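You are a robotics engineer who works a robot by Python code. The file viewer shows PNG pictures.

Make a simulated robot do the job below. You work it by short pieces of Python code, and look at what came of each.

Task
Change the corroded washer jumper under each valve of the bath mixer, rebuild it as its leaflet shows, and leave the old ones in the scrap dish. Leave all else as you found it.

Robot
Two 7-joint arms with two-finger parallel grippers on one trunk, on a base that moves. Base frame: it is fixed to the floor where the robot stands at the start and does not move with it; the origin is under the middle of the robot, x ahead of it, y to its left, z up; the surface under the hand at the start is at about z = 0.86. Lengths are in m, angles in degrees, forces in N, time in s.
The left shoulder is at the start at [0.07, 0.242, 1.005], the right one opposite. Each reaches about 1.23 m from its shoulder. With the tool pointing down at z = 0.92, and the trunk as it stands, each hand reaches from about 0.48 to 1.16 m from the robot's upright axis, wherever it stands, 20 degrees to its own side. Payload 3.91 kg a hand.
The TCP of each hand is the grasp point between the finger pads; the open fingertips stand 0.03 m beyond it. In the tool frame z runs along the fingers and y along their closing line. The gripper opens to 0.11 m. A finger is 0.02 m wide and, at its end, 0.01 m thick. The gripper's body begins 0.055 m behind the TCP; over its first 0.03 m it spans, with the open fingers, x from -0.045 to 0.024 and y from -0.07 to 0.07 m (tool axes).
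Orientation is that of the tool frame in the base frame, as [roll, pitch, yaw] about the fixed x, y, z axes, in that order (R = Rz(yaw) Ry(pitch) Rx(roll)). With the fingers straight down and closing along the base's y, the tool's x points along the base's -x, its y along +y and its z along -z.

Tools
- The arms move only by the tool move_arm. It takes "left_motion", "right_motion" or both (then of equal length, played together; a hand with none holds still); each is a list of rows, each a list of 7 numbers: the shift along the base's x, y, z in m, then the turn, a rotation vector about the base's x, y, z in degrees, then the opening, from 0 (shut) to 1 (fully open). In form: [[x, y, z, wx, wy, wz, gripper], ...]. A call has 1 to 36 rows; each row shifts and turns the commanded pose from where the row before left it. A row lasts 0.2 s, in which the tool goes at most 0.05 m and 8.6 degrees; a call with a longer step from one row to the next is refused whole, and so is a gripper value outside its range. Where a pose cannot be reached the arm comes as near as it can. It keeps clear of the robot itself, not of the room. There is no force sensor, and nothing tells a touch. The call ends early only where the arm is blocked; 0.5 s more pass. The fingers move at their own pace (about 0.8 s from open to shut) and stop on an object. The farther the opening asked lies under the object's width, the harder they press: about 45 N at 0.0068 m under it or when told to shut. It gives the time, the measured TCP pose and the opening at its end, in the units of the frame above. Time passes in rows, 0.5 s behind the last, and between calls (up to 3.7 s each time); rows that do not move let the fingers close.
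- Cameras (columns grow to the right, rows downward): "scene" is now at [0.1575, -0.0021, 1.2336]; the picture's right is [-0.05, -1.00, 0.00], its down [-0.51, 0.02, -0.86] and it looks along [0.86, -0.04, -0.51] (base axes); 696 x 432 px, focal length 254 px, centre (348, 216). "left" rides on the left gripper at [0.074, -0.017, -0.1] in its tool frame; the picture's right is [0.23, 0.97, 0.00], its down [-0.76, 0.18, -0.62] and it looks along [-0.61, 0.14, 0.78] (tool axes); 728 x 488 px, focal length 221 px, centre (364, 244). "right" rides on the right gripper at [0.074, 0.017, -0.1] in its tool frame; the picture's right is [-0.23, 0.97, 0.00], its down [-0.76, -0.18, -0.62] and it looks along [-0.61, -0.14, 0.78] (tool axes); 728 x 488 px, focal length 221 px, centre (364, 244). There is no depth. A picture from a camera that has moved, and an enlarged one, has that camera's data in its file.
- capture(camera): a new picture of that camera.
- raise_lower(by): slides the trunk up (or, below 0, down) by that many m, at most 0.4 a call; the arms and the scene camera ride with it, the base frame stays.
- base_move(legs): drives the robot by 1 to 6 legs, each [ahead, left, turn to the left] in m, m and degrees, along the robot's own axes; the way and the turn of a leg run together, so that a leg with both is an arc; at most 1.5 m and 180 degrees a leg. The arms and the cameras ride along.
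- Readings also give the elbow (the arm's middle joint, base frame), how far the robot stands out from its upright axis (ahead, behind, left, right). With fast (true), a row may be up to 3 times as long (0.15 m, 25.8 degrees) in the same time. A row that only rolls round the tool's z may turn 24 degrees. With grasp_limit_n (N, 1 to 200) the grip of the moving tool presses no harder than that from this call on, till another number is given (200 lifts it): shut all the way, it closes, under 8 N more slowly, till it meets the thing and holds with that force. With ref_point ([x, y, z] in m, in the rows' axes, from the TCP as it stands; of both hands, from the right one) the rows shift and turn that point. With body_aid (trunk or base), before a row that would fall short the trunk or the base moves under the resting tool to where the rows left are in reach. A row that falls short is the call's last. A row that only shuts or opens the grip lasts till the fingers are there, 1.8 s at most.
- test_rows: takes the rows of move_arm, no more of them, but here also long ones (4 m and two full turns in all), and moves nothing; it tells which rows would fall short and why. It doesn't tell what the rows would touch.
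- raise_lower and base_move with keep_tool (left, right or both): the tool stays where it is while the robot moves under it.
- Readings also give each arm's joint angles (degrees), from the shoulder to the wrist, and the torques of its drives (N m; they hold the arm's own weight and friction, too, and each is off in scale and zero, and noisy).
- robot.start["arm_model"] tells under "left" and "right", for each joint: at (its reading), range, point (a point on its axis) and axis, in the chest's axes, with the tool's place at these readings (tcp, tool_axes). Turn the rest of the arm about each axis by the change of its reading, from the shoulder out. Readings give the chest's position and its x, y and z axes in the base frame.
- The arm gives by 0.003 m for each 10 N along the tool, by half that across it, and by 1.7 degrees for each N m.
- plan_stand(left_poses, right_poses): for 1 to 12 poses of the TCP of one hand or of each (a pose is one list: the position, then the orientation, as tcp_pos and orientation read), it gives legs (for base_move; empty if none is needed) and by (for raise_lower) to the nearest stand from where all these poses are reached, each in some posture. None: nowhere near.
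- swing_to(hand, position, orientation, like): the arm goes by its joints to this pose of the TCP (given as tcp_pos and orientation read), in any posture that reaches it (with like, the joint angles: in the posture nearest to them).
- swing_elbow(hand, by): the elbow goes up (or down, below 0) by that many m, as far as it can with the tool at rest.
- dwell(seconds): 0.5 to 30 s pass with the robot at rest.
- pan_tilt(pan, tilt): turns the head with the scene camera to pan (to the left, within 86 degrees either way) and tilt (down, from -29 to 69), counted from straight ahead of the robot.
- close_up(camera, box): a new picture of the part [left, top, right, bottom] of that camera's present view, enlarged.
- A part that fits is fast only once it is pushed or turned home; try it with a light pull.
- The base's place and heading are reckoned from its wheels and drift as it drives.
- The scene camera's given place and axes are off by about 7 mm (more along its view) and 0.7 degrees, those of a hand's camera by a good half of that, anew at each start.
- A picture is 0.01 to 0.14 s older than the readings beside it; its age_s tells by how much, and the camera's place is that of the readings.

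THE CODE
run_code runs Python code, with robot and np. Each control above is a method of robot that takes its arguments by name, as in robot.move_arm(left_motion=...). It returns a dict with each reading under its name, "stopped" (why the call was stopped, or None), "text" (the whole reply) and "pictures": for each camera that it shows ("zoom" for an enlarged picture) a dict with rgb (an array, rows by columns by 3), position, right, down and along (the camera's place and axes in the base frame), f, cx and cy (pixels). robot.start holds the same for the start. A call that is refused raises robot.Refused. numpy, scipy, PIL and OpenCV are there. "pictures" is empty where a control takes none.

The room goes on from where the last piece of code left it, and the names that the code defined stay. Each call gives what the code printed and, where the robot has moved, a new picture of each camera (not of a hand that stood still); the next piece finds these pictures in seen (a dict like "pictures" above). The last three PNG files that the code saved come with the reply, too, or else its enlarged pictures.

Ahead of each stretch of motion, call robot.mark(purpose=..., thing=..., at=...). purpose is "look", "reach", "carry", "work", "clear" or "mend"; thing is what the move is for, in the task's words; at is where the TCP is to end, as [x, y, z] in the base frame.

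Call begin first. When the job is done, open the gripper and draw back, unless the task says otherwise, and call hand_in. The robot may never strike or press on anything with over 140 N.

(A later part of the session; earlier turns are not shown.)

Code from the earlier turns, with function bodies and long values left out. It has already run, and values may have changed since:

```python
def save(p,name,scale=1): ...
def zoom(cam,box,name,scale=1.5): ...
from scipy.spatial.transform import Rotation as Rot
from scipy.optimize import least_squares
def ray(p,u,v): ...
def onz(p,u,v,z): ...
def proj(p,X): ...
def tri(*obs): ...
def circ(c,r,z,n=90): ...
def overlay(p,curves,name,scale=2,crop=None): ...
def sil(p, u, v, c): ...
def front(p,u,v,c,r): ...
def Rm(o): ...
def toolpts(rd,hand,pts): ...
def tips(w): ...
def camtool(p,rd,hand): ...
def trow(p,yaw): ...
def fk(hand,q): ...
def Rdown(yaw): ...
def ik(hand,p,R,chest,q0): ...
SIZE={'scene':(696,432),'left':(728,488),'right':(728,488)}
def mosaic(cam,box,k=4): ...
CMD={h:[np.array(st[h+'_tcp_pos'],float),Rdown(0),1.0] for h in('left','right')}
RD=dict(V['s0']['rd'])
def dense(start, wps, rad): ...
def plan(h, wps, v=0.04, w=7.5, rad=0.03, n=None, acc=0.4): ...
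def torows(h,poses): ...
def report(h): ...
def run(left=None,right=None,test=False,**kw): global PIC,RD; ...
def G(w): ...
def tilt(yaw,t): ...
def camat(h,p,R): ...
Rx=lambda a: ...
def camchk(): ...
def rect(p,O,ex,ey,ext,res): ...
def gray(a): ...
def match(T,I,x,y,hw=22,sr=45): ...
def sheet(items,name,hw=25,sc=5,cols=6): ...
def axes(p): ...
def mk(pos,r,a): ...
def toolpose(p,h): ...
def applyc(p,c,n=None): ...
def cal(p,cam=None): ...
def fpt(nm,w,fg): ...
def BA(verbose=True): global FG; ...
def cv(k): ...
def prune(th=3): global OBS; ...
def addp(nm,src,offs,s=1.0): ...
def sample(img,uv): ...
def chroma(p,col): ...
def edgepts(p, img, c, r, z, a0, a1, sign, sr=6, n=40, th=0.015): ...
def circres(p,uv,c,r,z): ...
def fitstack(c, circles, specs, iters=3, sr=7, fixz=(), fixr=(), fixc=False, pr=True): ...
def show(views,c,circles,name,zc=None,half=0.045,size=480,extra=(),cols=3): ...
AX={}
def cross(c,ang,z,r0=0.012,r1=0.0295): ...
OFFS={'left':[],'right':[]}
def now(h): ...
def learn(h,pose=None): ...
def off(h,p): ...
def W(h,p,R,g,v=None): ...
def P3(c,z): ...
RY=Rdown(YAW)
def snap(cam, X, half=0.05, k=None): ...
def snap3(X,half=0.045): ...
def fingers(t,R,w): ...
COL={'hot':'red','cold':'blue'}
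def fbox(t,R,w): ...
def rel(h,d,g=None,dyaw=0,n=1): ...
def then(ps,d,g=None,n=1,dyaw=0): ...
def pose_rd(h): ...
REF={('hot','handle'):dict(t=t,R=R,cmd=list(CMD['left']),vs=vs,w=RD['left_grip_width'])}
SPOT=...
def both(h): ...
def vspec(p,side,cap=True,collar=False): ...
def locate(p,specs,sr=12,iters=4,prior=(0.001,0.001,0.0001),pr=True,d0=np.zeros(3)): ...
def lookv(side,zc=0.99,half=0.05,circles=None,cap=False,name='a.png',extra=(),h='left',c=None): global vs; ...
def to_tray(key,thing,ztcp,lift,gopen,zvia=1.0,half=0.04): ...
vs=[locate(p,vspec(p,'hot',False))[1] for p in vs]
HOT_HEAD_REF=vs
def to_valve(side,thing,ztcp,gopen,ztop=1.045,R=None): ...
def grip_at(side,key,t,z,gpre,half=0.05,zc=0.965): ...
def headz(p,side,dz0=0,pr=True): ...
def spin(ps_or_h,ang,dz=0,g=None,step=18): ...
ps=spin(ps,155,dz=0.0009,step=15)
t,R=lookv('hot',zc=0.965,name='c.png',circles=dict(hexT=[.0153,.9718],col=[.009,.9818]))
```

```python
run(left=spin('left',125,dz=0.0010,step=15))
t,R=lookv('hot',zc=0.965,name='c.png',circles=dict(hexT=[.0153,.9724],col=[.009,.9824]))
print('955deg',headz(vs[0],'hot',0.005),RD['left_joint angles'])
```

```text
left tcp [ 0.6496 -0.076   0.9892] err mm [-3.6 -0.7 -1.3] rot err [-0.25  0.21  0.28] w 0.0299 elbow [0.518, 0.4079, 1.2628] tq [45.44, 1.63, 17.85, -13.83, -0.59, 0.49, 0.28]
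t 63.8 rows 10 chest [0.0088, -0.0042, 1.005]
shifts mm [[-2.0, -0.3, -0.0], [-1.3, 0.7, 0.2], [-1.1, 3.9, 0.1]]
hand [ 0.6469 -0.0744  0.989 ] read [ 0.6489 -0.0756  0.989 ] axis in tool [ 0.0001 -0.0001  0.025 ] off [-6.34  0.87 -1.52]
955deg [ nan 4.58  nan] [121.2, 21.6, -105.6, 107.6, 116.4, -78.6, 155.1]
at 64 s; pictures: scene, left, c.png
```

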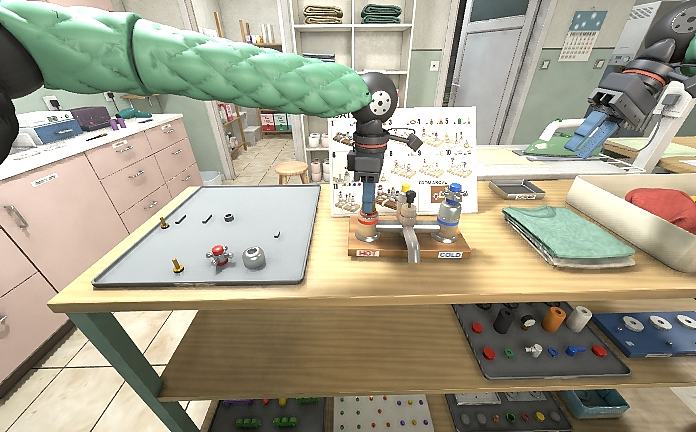

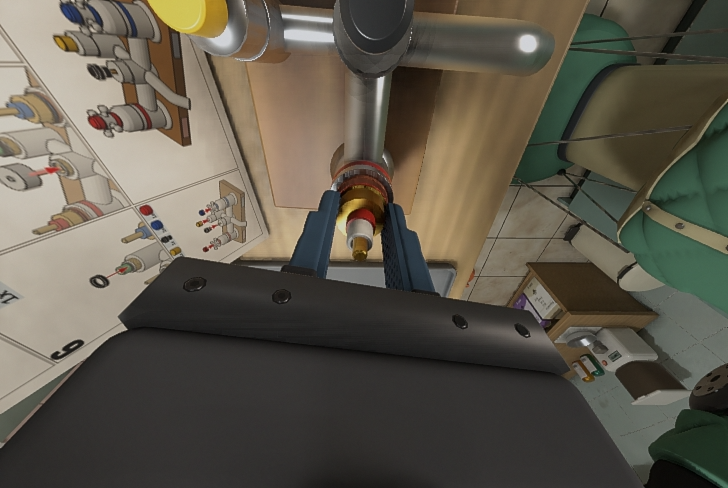

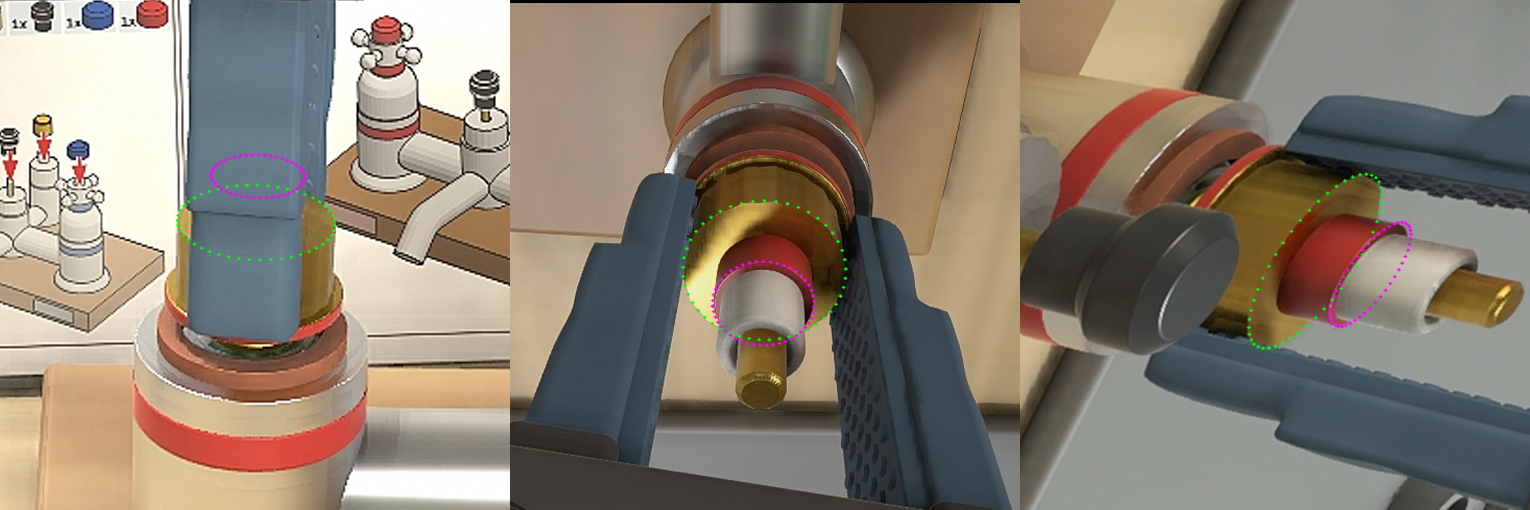

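```python
z0=RD['left_tcp_pos'][2]
run(left=rel('left',[0,0,0.003],n=2))
t,R=lookv('hot',zc=0.965,name='c.png',circles=dict(hexT=[.0153,.9724],col=[.009,.9824]))
```

```text
left tcp [ 0.65   -0.076   0.9892] err mm [-3.2 -0.7 -4.3] rot err [-0.15  0.18  0.38] w 0.0299 elbow [0.5169, 0.4082, 1.2647] tq [48.32, 1.45, 22.05, -11.48, 0.59, 0.46, 0.07]
t 64.3 rows 2 chest [0.0101, -0.0033, 1.0047]
shifts mm [[-2.3, -0.3, -0.0], [-1.6, 0.7, 0.2], [-3.5, 1.1, 0.0]]
hand [ 0.6468 -0.0744  0.989 ] read [ 0.6492 -0.0756  0.989 ] axis in tool [ 0.0001 -0.0001  0.025 ] off [-6.38  0.88 -4.55]
at 64 s; pictures: scene, c.png
```

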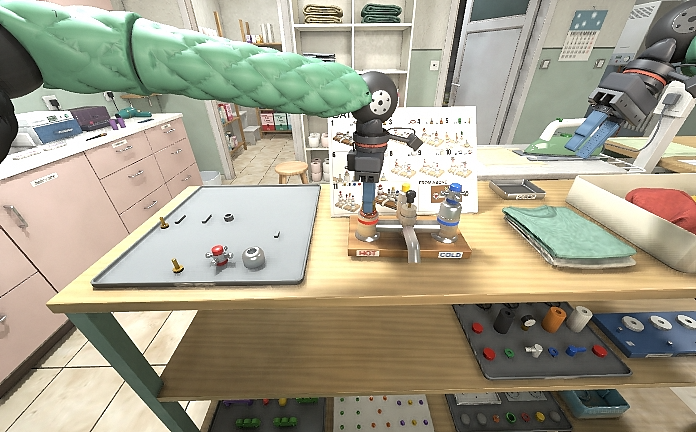

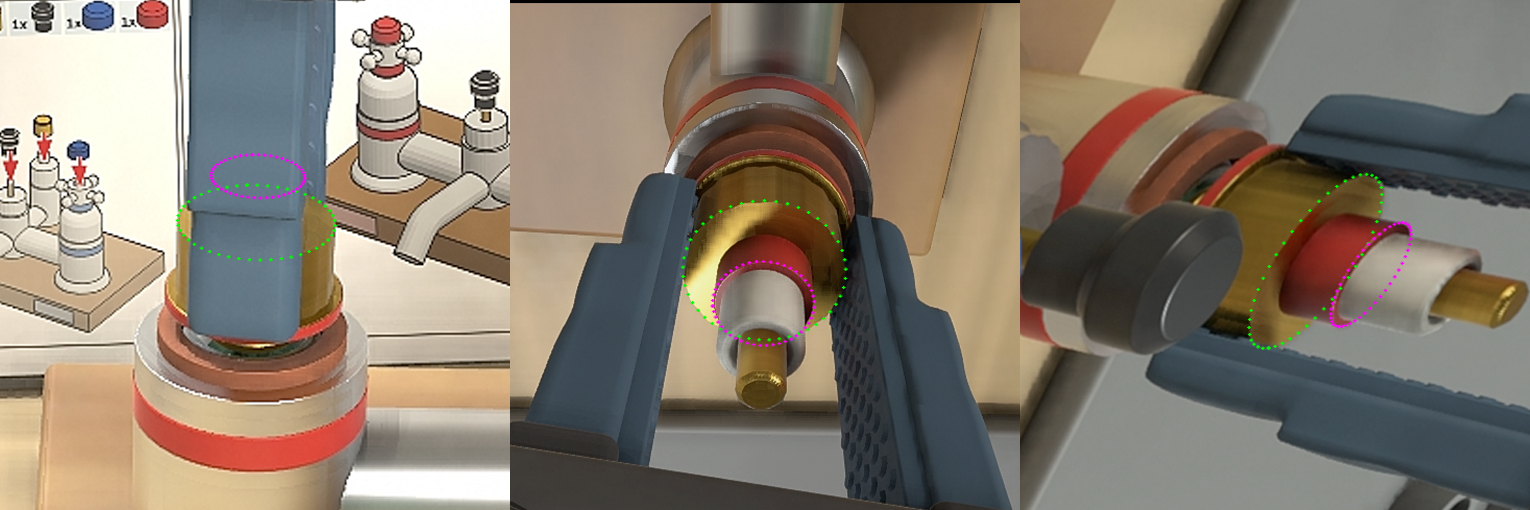

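```python
ps=rel('left',[0,0,-0.0055]);ps=then(ps,[0,0,0],G(.046));ps=spin(ps,-280,step=20)
run(left=ps)
t,R=lookv('hot',zc=0.96,half=0.035,name='b.png',circles=dict(hexT=[.0153,.9724],col=[.009,.9824]))
print(headz(vs[0],'hot',0.005),RD['left_joint angles'])
ps=rel('left',P3(AX['hot'],0.9903)-t,G(.042));ps=then(ps,[0,0,0],0);ps=then(ps,[0,0,0.0025]);ps=spin(ps,155,dz=0.0012,step=15)
run(left=ps)
t,R=lookv('hot',zc=0.965,name='c.png',circles=dict(hexT=[.0153,.9731],col=[.009,.9831]))
print('1110deg',headz(vs[0],'hot',0.007),RD['left_joint angles'])
```

```text
left tcp [ 0.6505 -0.0758  0.99  ] err mm [-2.7 -0.5  2. ] rot err [-0.21  0.1  -0.32] w 0.0457 elbow [0.5759, 0.4129, 1.0866] tq [44.43, 1.55, 16.52, -4.14, 0.21, 0.0, 0.2]
t 68.4 rows 17 chest [0.0083, -0.0036, 1.0033]
shifts mm [[-2.3, -0.3, -0.0], [0.2, 0.6, -0.2], [-3.7, 0.1, -0.0]]
hand [ 0.6472 -0.0765  0.9902] read [ 0.6487 -0.0765  0.9902] axis in tool [-0.0009 -0.0015  0.025 ] off [-6.03 -1.21  2.16]
[5.07 5.88 5.18] [98.4, 22.4, -79.2, 107.6, 101.3, -100.8, -118.1]
left tcp [ 0.6496 -0.074   0.9935] err mm [-3.4 -0.6  1.7] rot err [0.03 0.11 0.08] w 0.0296 elbow [0.5547, 0.4242, 1.1679] tq [44.07, 2.18, 16.51, -6.74, 0.22, -0.02, 0.1]
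t 71.9 rows 15 chest [0.0085, -0.0039, 1.0044]
shifts mm [[-2.3, -0.3, -0.0], [-3.4, 0.5, -0.3], [-3.7, -0.1, -0.0]]
hand [ 0.6471 -0.0752  0.9938] read [ 0.6501 -0.0748  0.9938] axis in tool [0.0005 0.0004 0.025 ] off [-5.93 -1.77  1.93]
1110deg [5.14 6.41 6.07] [108.7, 23.4, -91.0, 107.4, 108.2, -90.5, 34.3]
at 72 s; pictures: scene, left, b.png, c.png
```

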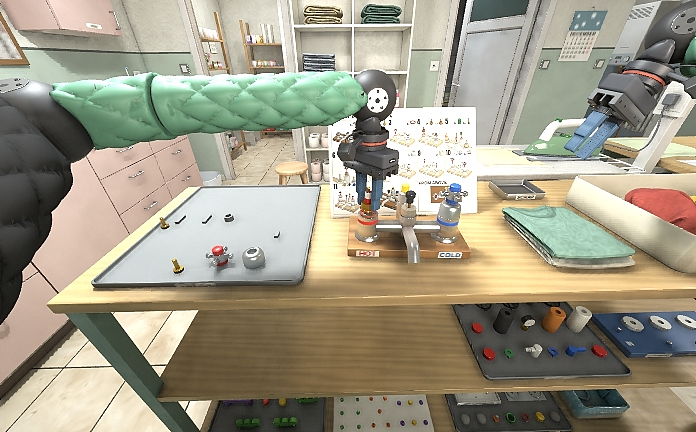

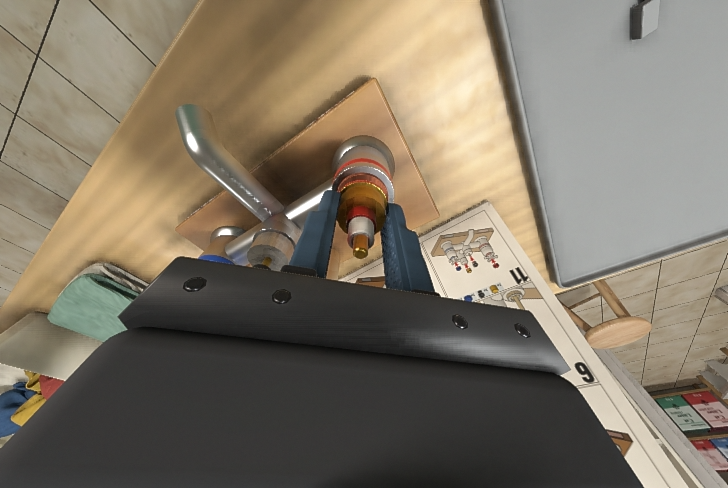

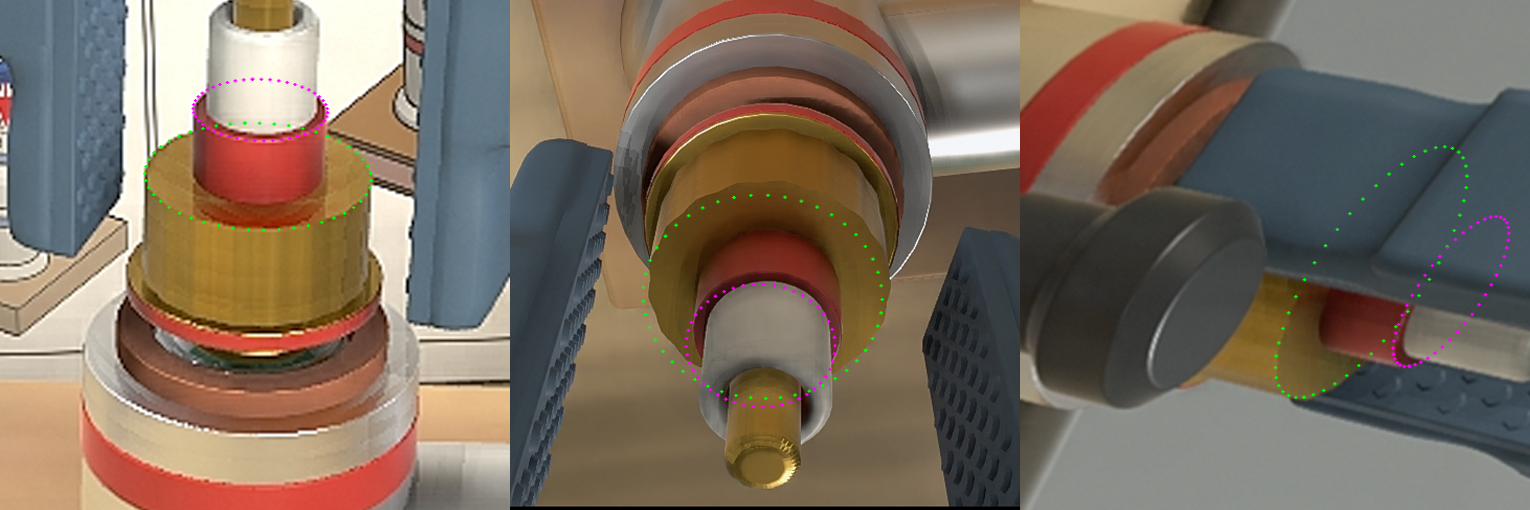

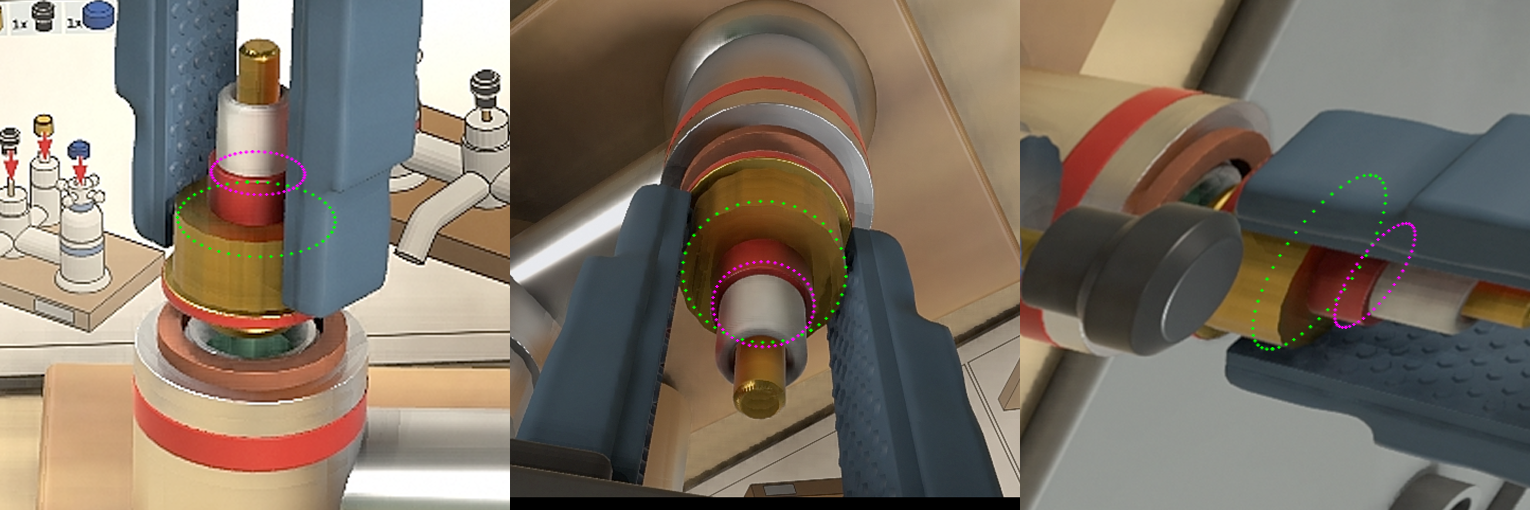

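```python
a=snap('scene',P3(AX['hot'],0.965),0.03);b=snap('right',P3(AX['hot'],0.965),0.035)
a=locate(a,vspec(a,'hot',False),sr=16)[1];b=locate(b,vspec(b,'hot',False),sr=20)[1]
print(headz(a,'hot',0.0095))
c=AX['hot']+[0.0,-0.0002]
show([a,b],c,dict(flB=[.0175,.9492+.0093],spg=[.0095,.9435+.0093],boss=[.013,.949],ringI=[.0142,.949]),'a.png',zc=0.955,half=0.025,size=760)
```

```text
shift mm [-2.24 -0.28 -0.03] [40, 40] med px 0.22
shift mm [-3.72 -0.09 -0.01] [27, 29] med px 0.25
[ nan 9.38 8.8 ]
at 72 s; pictures: a.png
```

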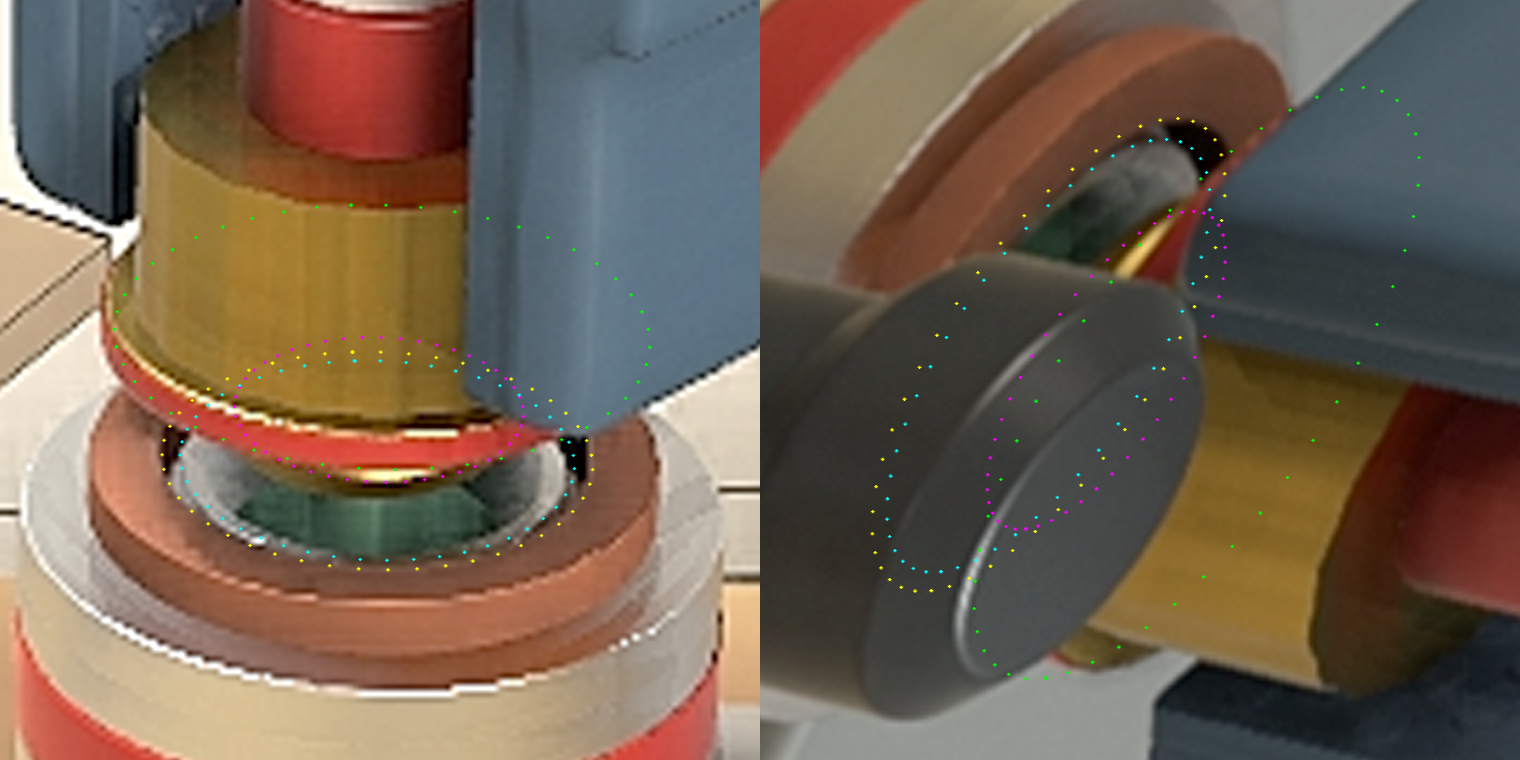

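```python
robot.mark(purpose='carry',thing='hot valve headwork',at=P3(SPOT['hot','head'],0.908).tolist())
c=CMD['left'][0]
run(left=plan('left',[(c+[0,0.0005,0.035],CMD['left'][1],0)],v=0.012))
t,R=lookv('hot',zc=0.975,name='c.png',circles=dict(boss=[.013,.949]))
a=snap('scene',P3(AX['hot'],0.975),0.045);b=snap('right',P3(AX['hot'],0.975),0.05)
a=locate(a,vspec(a,'hot',False),sr=16)[1];b=locate(b,vspec(b,'hot',False),sr=20)[1]
print(headz(a,'hot',0.0435))
show([a,b],AX['hot'],dict(flB=[.0175,.9492+.0435],spg=[.0105,.944+.0435],boss=[.013,.949]),'a.png',zc=0.973,half=0.035,size=760)
```

```text
left tcp [ 0.6492 -0.0735  1.027 ] err mm [-3.8 -0.6  0.2] rot err [-0.11  0.12 -0.12] w 0.0296 elbow [0.547, 0.4233, 1.1873] tq [42.69, 1.19, 16.22, -7.78, 0.42, -0.05, 0.08]
t 73.3 rows 5 chest [0.0085, -0.0038, 1.0039]
shifts mm [[-2.4, -0.3, -0.0], [-3.5, -0.1, -0.3], [-3.7, 0.1, -0.0]]
hand [ 0.6468 -0.0741  1.0272] read [ 0.6497 -0.0737  1.0272] axis in tool [-0.0006  0.      0.025 ] off [-6.27 -1.19  0.39]
shift mm [-2.38 -0.3  -0.04] [40, 40] med px 0.23
shift mm [-3.65  0.1  -0.01] [27, 32] med px 0.24
[41.7  42.92 42.51]
at 73 s; pictures: scene, left, c.png, a.png
```

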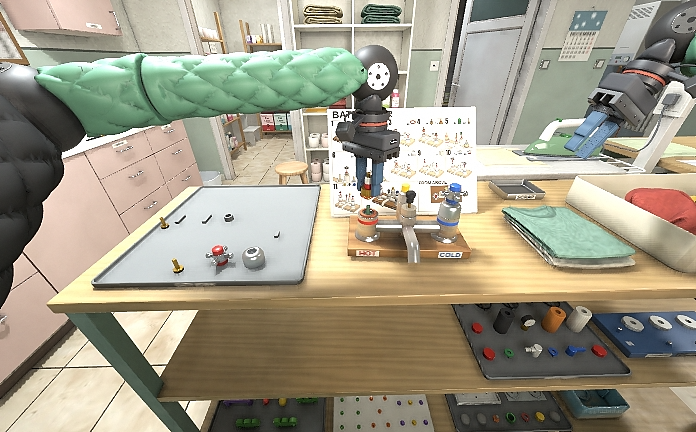

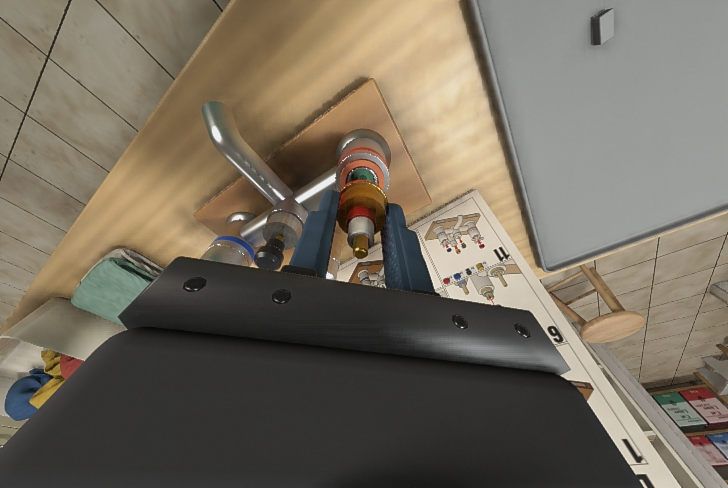

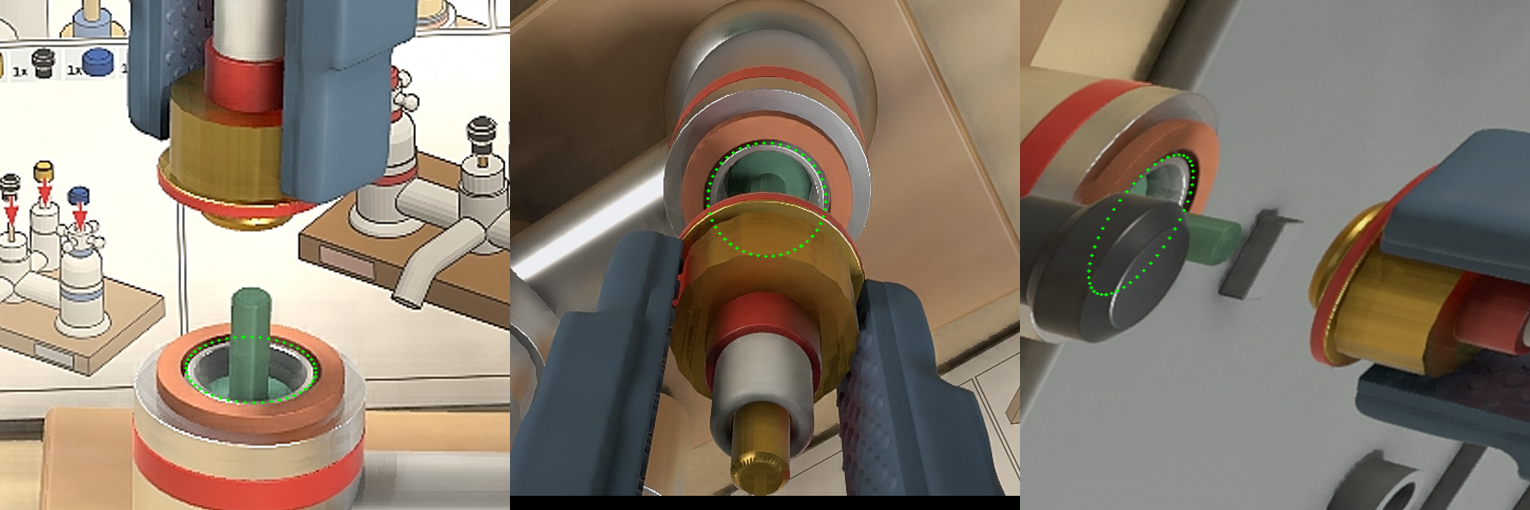

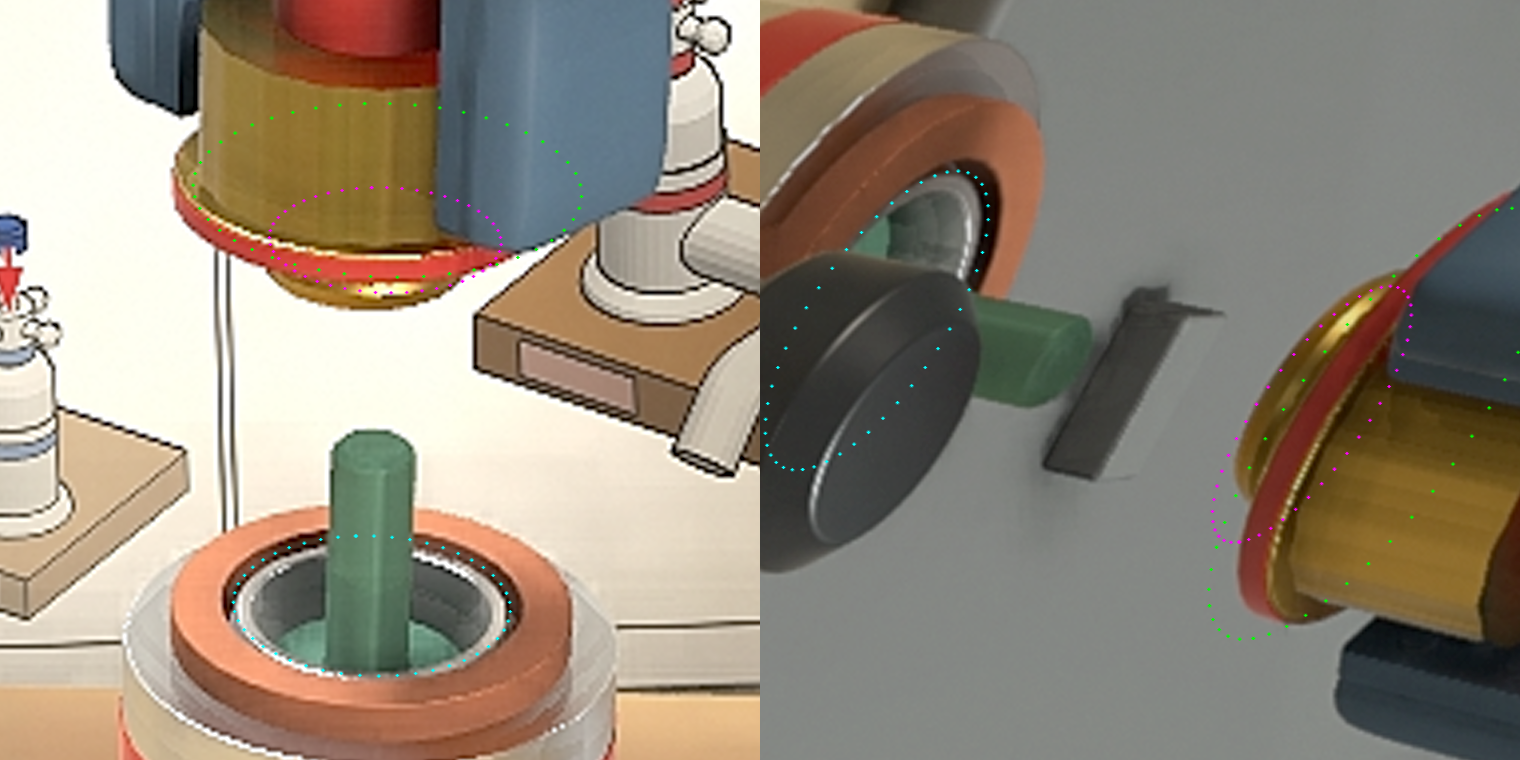

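```python
def partcam(p,O,Rp):
    # the camera expressed in the part's frame (origin O, axes Rp)
    q=dict(p);q['position']=Rp.T@(np.array(p['position'])-O)
    for k in('right','down','along'): q[k]=Rp.T@np.array(p[k])
    return q
def poseR(x): return Rot.from_rotvec([x[3],x[4],0]).as_matrix()
def fitpose(x0,specs,sr=10,iters=4,prior=(0.003,0.003,0.002,0.06,0.06),pr=True,Rb=np.eye(3),th=0.015):
    # specs: (view,img,r,h,a0,a1,sign); x = origin xyz, tilt rotvec xy
    x=np.array(x0,float);x0=x.copy();prior=np.array(prior);c0=np.zeros(2)
    for it in range(iters):
        E=[edgepts(partcam(p,x[:3],poseR(x)@Rb),img,c0,r,h,a0,a1,sg,sr=max(sr*(p['f']/np.linalg.norm(p['position']-x[:3])/3000)**0.5/(it+1),2.5),th=th) for p,img,r,h,a0,a1,sg in specs]
        f=lambda y:np.concatenate([circres(partcam(s[0],y[:3],poseR(y)@Rb),e,c0,s[2],s[3]) for s,e in zip(specs,E) if len(e)]+[(y-x0)/prior])
        s_=least_squares(f,x,loss='cauchy',f_scale=0.8,x_scale=[1e-3]*3+[0.03]*2);x=s_.x
    if pr: print('origin',np.round(x[:3],4),'tilt deg',np.round(np.degrees(x[3:]),2),[len(e) for e in E],'med px',round(float(np.median(np.abs(s_.fun))),2))
    return x
def pcircs(x,prof,n=48): return [x[:3]+circ((0,0),r,h,n)@poseR(x).T for r,h in prof]
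ref=REF['hot','head']['vs'];sp=[]
for p in HOT_HEAD_REF+[ref[1]]:
    im=chroma(p,'red');g=chroma(p,'gold');l=chroma(p,'lum')
    sp+=[(p,im,'colB',-50,50,-1),(p,im,'colT',-50,50,1),(p,im,'flT',-40,40,1),(p,im,'flB',-40,40,-1)]
c,o=fitstack(AX['hot'],dict(colB=[.0089,.9678],colT=[.0082,.9778],flT=[.0176,.9522],flB=[.0176,.9502]),sp,iters=3,sr=4,fixc=True)
show(HOT_HEAD_REF+[ref[1]],c,o,'a.png',zc=0.965,half=0.028,size=510)
LIFT=list(vs)
```

```text
axis [ 0.647  -0.0747] {'colB': [0.0087, 0.9676], 'colT': [0.0076, 0.9778], 'flT': [0.0171, 0.9521], 'flB': [0.0172, 0.9498]} n [40, 40, 40, 40, 33, 40, 14, 13, 40, 40, 40, 40] med px 0.25
at 73 s; pictures: a.png
```

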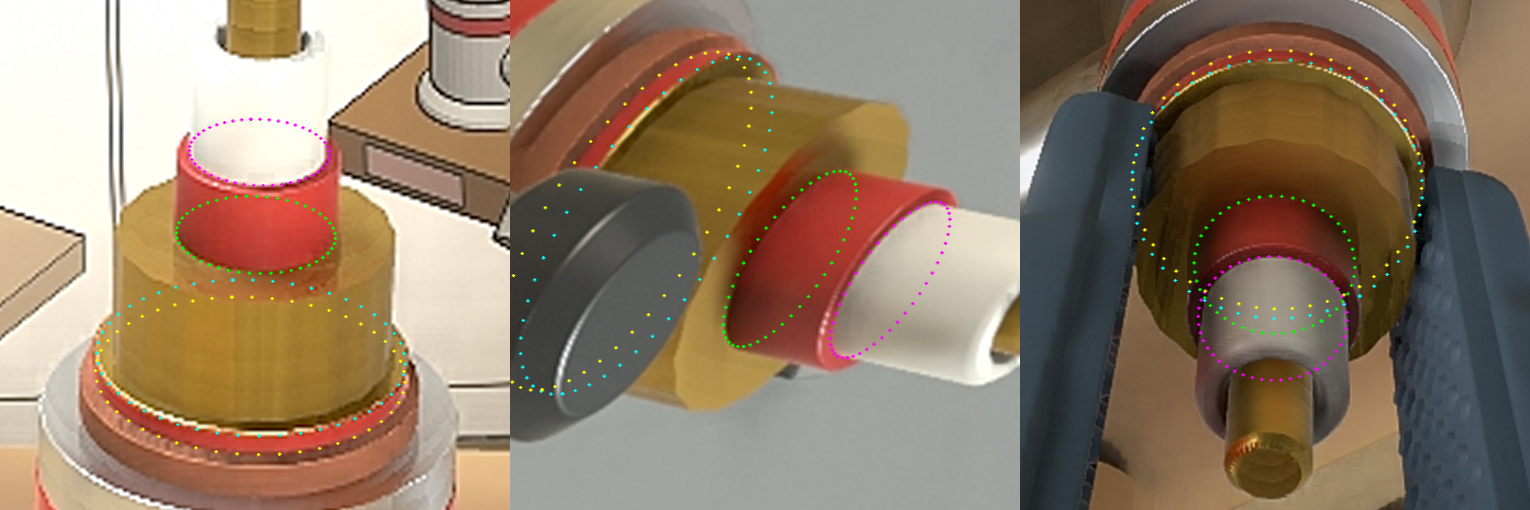

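```python
def shifted(p,d): q=dict(p);q['position']=p['position']+d;return q
def views_at(side,zc,half=0.04,h='left'):
    # three views round height zc on the valve's axis, each placed by the valve's coloured band
    t,R=now(h);tb,_=both(h);i=1 if h=='left' else 2;out=[]
    for j,cam in enumerate(('scene','left','right')):
        p=snap(cam,P3(AX[side],0.94),0.05)
        d0=SH.get((side,cam),np.zeros(3)).copy()
        if j==i: d0=d0*[1,1,0]+(tb-t)
        d,_=locate(p,vspec(p,side,False),sr=14,d0=d0,pr=False,iters=5)
        SH[side,cam]=d-((tb-t) if j==i else 0)
        if j==i: t=t+d
        out.append(shifted(snap(cam,P3(AX[side],zc),half),d))
    print('shifts',[np.round(SH[side,c]*1e3,1).tolist() for c in('scene','left','right')],'hand',np.round(t,4),'off',np.round((t-CMD[h][0])*1e3,1))
    return out,t,R
SH={('hot','scene'):np.array([-.0023,-.0003,0]),('hot','left'):np.array([-.0028,0,0]),('hot','right'):np.array([-.0037,0,0])}
HEADP=[(.0172,0),(.0171,.0023),(.0087,.0178),(.0152,.0178),(.0039,.0505)]
def headspec(vs,side):
    sp=[]
    for p in vs:
        im=chroma(p,COL[side]);g=chroma(p,'gold')
        sp+=[(p,im,.0172,0,-45,45,-1),(p,im,.0171,.0023,-45,45,1),(p,im,.0087,.0178,-60,60,-1)]
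        if p['cam']!='right': sp+=[(p,g,.0039,.0505,100,260,-1)]
    return sp
vs,t,R=views_at('hot',1.012,0.04)
x=fitpose([*AX['hot'],0.9915,0,0],headspec(vs,'hot'),sr=14)
show(vs,x,{},'a.png',zc=1.012,half=0.037,size=510,extra=pcircs(x,HEADP+[(.0105,-.0055)]))
print('in tool',R.T@(x[:3]-t),np.degrees(R.T@poseR(x)[:,2]))
```

```text
shifts [[-2.5, -0.3, -0.0], [-3.0, -0.4, -0.0], [-3.7, 0.1, 0.0]] hand [ 0.6467 -0.0741  1.0272] off [-6.3 -1.2  0.4]
origin [ 0.6449 -0.0728  0.9929] tilt deg [-0.04  0.39] [40, 40, 32, 40, 40, 40, 37, 40, 40, 40, 6] med px 0.39
in tool [ 0.0021 -0.0002  0.0343] [ -0.1598  -0.1147 -57.2954]
at 73 s; pictures: a.png
```

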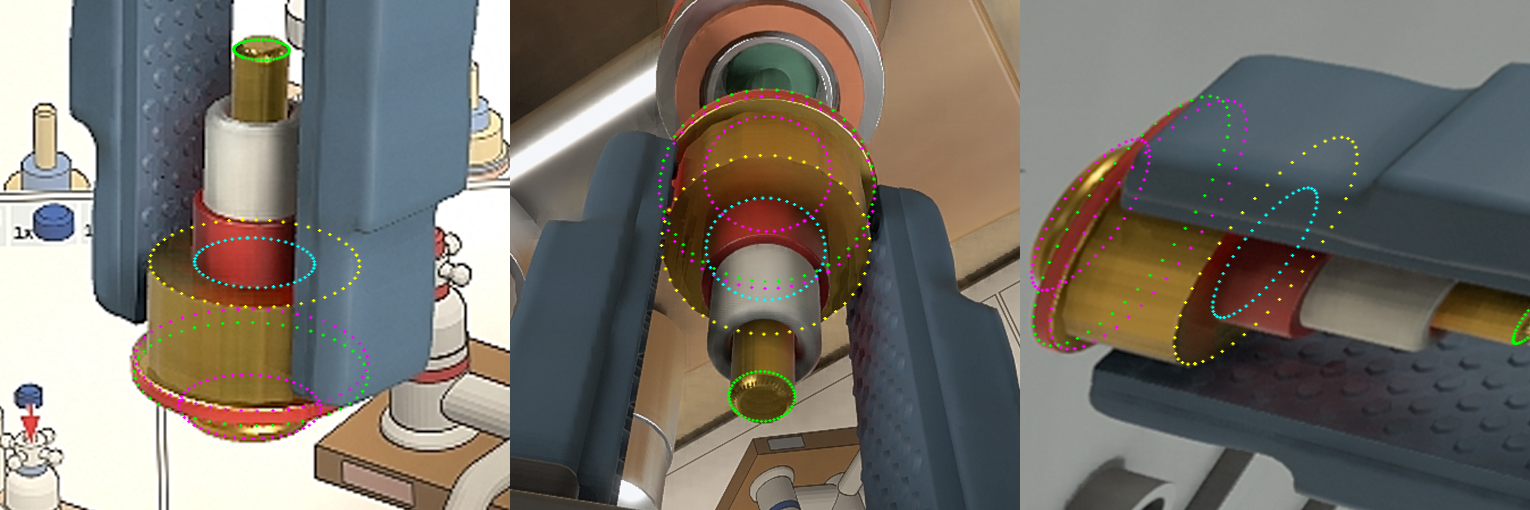

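```python
to_tray(('hot','head'),'hot valve headwork',0.9061,0.0,G(.05),zvia=0.99)
a=snap('scene',P3(AX['hot'],0.95),0.035);b=snap('right',P3(AX['hot'],0.95),0.035)
a=locate(a,vspec(a,'hot',False),d0=SH['hot','scene'])[1];b=locate(b,vspec(b,'hot',False),d0=SH['hot','right'])[1]
OLDJ=[a,b]
show([a,b],AX['hot'],dict(top=[.0037,.9648],disc=[.0097,.9415],bore=[.0112,.949]),'b.png',zc=0.952,half=0.025,size=760)
```

```text
left tcp [0.5952 0.108  0.9093] err mm [-2.3 -1.1  1.9] rot err [ 0.02  0.09 -0.13] w 0.0296 elbow [0.4679, 0.5982, 1.1049] tq [37.7, -2.5, 16.04, -4.39, 0.33, -0.05, 0.17]
t 75.8 rows 10 chest [0.0081, -0.0025, 1.0039]
left at [0.5961 0.1075 0.9097] off mm [-1.43 -1.61  2.23] deg [0.07 0.13 0.01]
left tcp [0.5965 0.1086 0.9074] err mm [-1.  -0.5  3.9] rot err [ 0.02  0.09 -0.13] w 0.0296 elbow [0.468, 0.5977, 1.1046] tq [34.88, -2.97, 13.8, -4.13, 0.32, -0.29, 0.0]
t 76.3 rows 2 chest [0.008, -0.0025, 1.004]
left tcp [0.5959 0.108  0.9054] err mm [-1.6 -1.1  1.9] rot err [ 0.02  0.09 -0.13] w 0.0497 elbow [0.468, 0.5977, 1.1046] tq [36.55, -2.94, 14.13, -4.14, 0.17, -0.12, 0.15]
t 77.1 rows 1 chest [0.0081, -0.0024, 1.0039]
shift mm [-2.37 -0.33 -0.  ] [40, 40] med px 0.15
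shift mm [-3.76  0.04  0.  ] [26, 26] med px 0.03
at 77 s; pictures: scene, left, a.png, b.png
```

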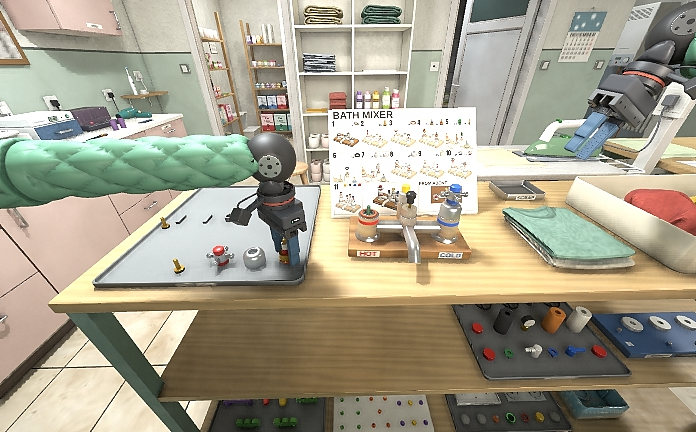

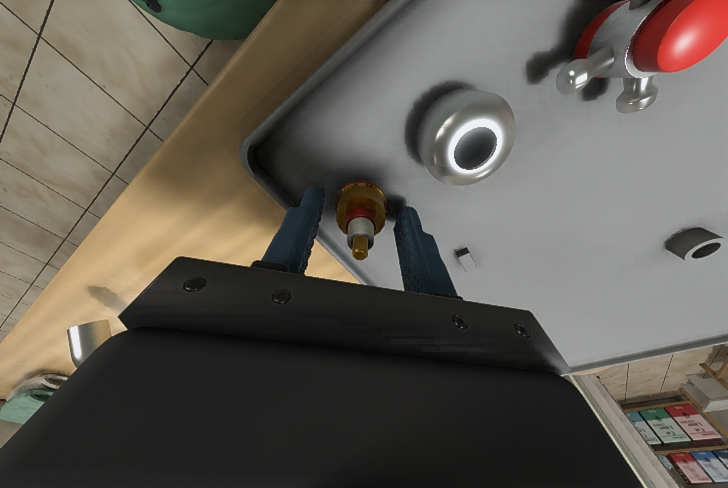

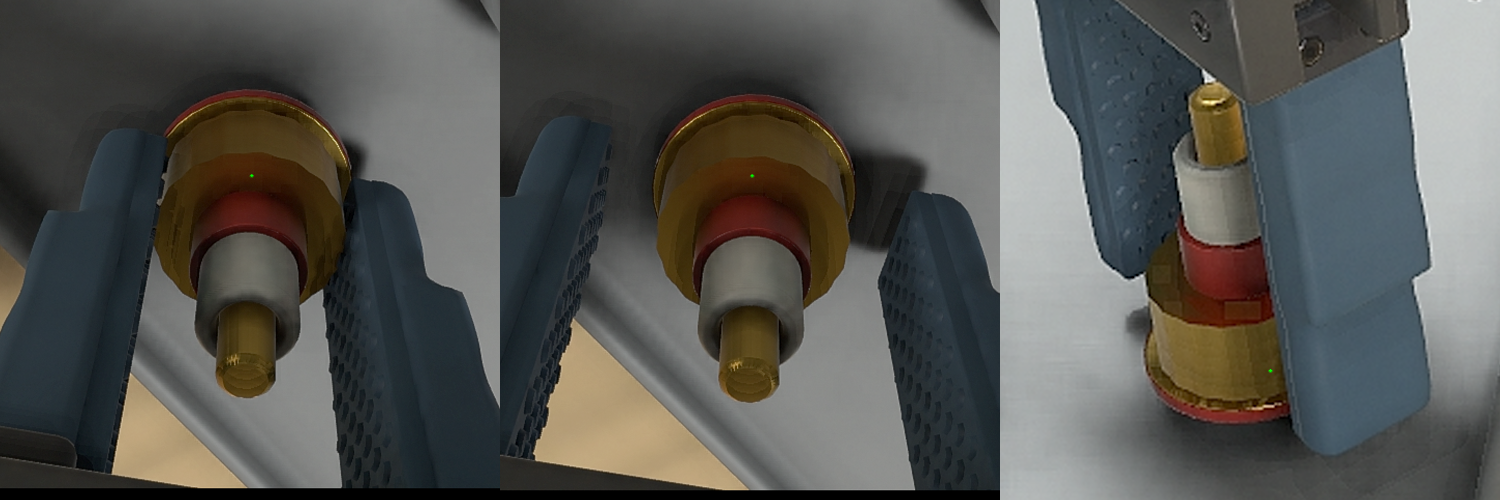

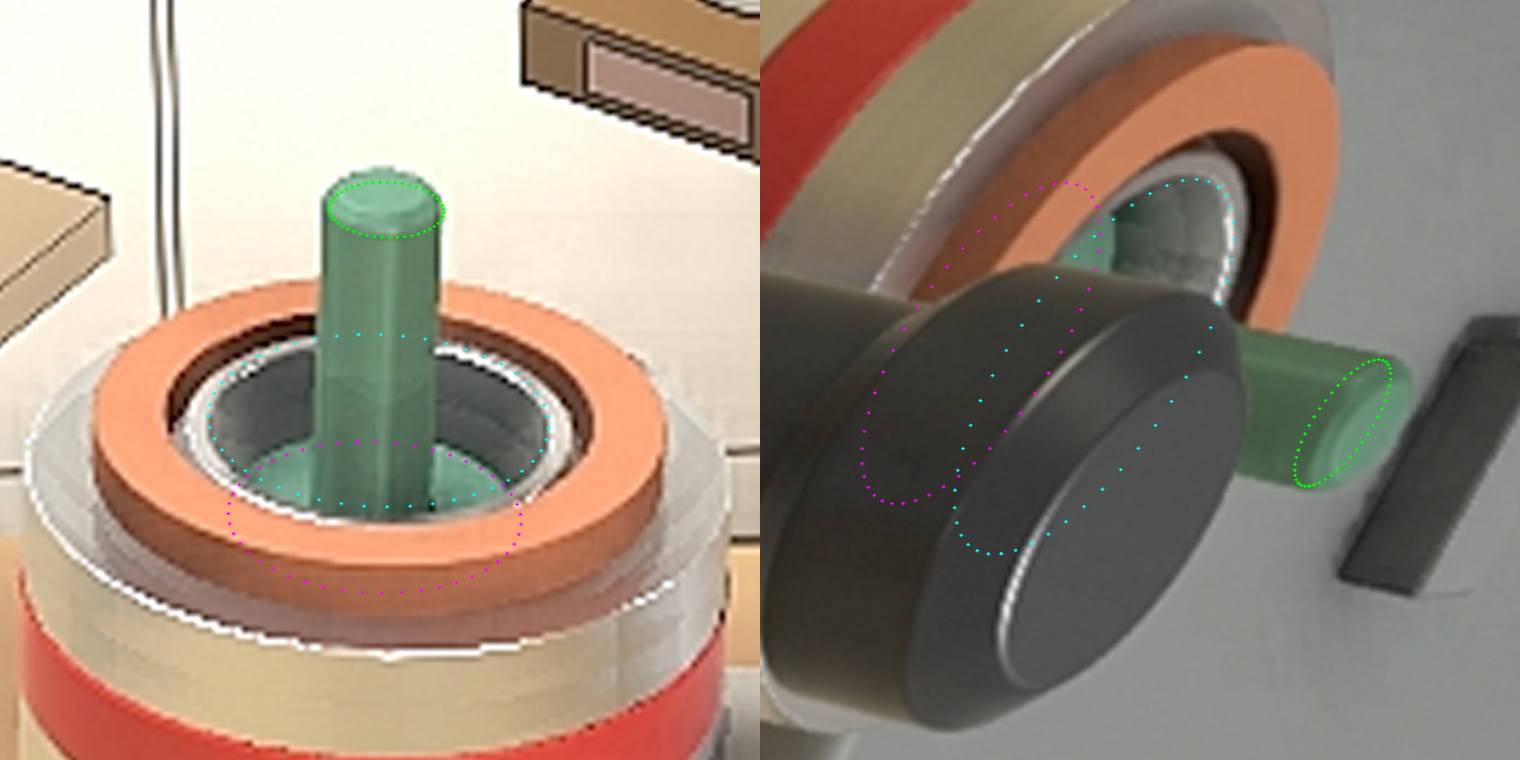

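```python
OFFS['left']=[s for s in OFFS['left'] if s[0][1]>0.05]+[(P3(AX['hot'],1.0),np.array([-.0062,-.001,.0013]),np.radians([0.05,0.05,0.05]),RY)]
for cam in SIZE: SH['cold',cam]=SH['hot',cam].copy()
to_valve('cold','cold valve handle',1.0165,G(.055),ztop=1.058)
vs,t,R=views_at('cold',0.99,0.05)
show(vs,AX['cold'],dict(hubT=[.0125,1.005],bandT=[.0232,.9372],capT=[.0106,1.0166]),'a.png',zc=0.99,half=0.05,size=510,extra=[cross(AX['cold'],-4.5,0.9965)])
learn('left',(t,R));print(RD['left_joint angles'],R.T@(P3(AX['cold'],0.9965)-t))
```

```text
left tcp [ 0.6351 -0.2529  1.0165] err mm [-3.8 -0.3  1.4] rot err [-0.08  0.2  -0.15] w 0.0546 elbow [0.5764, 0.2522, 1.202] tq [43.06, 7.4, 15.38, -7.41, 0.17, -0.05, 0.1]
t 81.0 rows 17 chest [0.009, -0.0046, 1.0063]
shifts [[-0.2, -0.3, 0.0], [-0.3, 0.8, -0.0], [-1.5, 1.2, 0.0]] hand [ 0.635  -0.2524  1.0166] off [-3.9  0.2  1.5]
left at [ 0.635  -0.2524  1.0166] off mm [-3.88  0.19  1.46] deg [-0.08  0.25  0.02]
[111.1, 5.0, -90.7, 93.4, 110.7, -89.5, 38.7] [ 0.0004 -0.0022  0.0201]
at 81 s; pictures: scene, left, a.png
```

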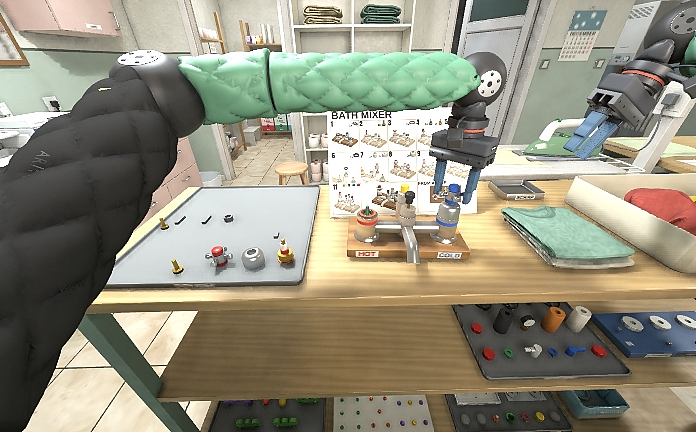

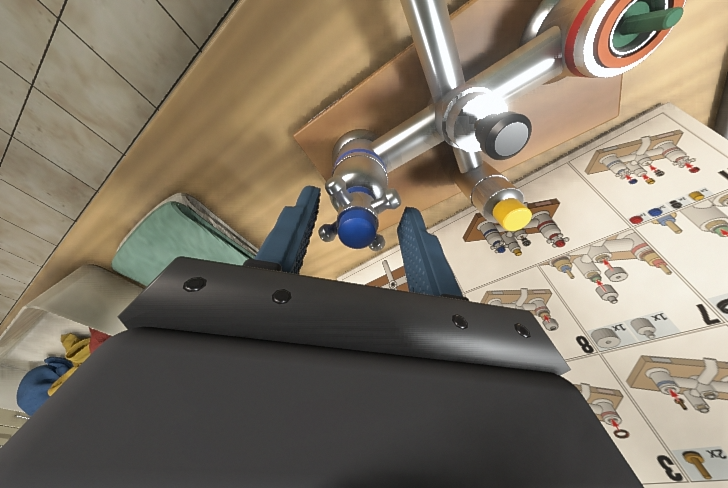

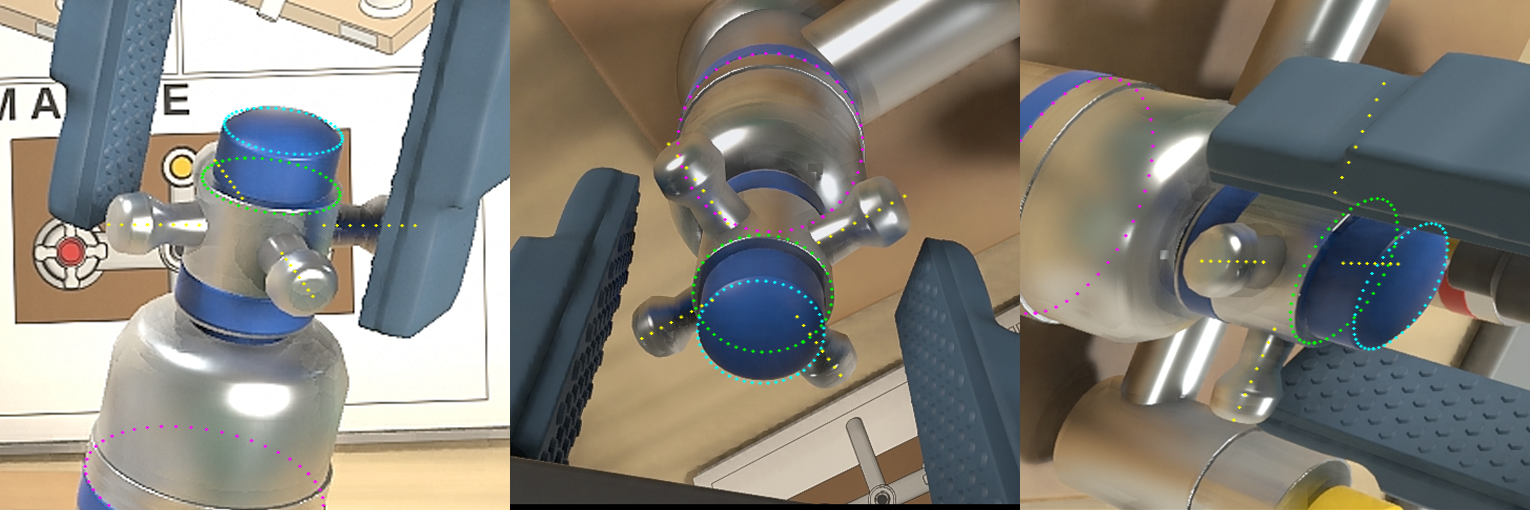

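```python
AX0={k:v.copy() for k,v in AX.items()}
dh=np.array([0.0023,0.0003]);AX['hot']=AX['hot']+dh
for cam in SIZE: SH['hot',cam]=SH['hot',cam]+np.r_[dh,0]
OFFS['left']=[(s[0],s[1]+np.r_[dh,0],s[2],s[3]) if abs(s[0][1]+0.075)<0.02 else s for s in OFFS['left']]
ps=rel('left',P3(AX['cold'],1.016)-t,G(.048),dyaw=-0.6);ps=then(ps,[0,0,0],0);run(left=ps)
vs,t,R=views_at('cold',0.99,0.05);REF['cold','handle']=dict(t=t,R=R,cmd=list(CMD['left']),vs=vs,w=RD['left_grip_width'])
robot.mark(purpose='work',thing='cold valve handle',at=P3(AX['cold'],1.026).tolist())
run(left=rel('left',[0,0,0.009],n=4))
vs,t,R=views_at('cold',0.99,0.05)
show(vs,AX['cold'],dict(bandT=[.0232,.9372],capT=[.0106,1.0166]),'a.png',zc=0.99,half=0.05,size=510)
```

```text
left tcp [ 0.6346 -0.2531  1.0161] err mm [-2.3  0.6  1.6] rot err [-0.14  0.28  0.15] w 0.0301 elbow [0.5759, 0.2531, 1.2] tq [43.87, 6.19, 14.84, -5.89, 0.62, -0.99, 0.06]
t 81.7 rows 2 chest [0.0093, -0.005, 1.0061]
shifts [[-0.2, -0.5, 0.0], [-1.7, -0.2, -0.0], [-1.4, 0.9, 0.0]] hand [ 0.6334 -0.2538  1.0166] off [-3.5 -0.1  2.1]
left tcp [ 0.6341 -0.2526  1.0251] err mm [-2.8  1.1  1.6] rot err [-0.21  0.22 -0.15] w 0.0302 elbow [0.5758, 0.2501, 1.2029] tq [44.98, 6.92, 15.77, -7.46, 0.4, -0.35, 0.27]
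t 83.0 rows 4 chest [0.0091, -0.0047, 1.0061]
shifts [[0.2, -0.6, 0.0], [-0.3, -0.8, -0.0], [-1.3, 0.9, 0.0]] hand [ 0.6331 -0.2532  1.0251] off [-3.8  0.5  1.5]
at 83 s; pictures: scene, left, a.png
```

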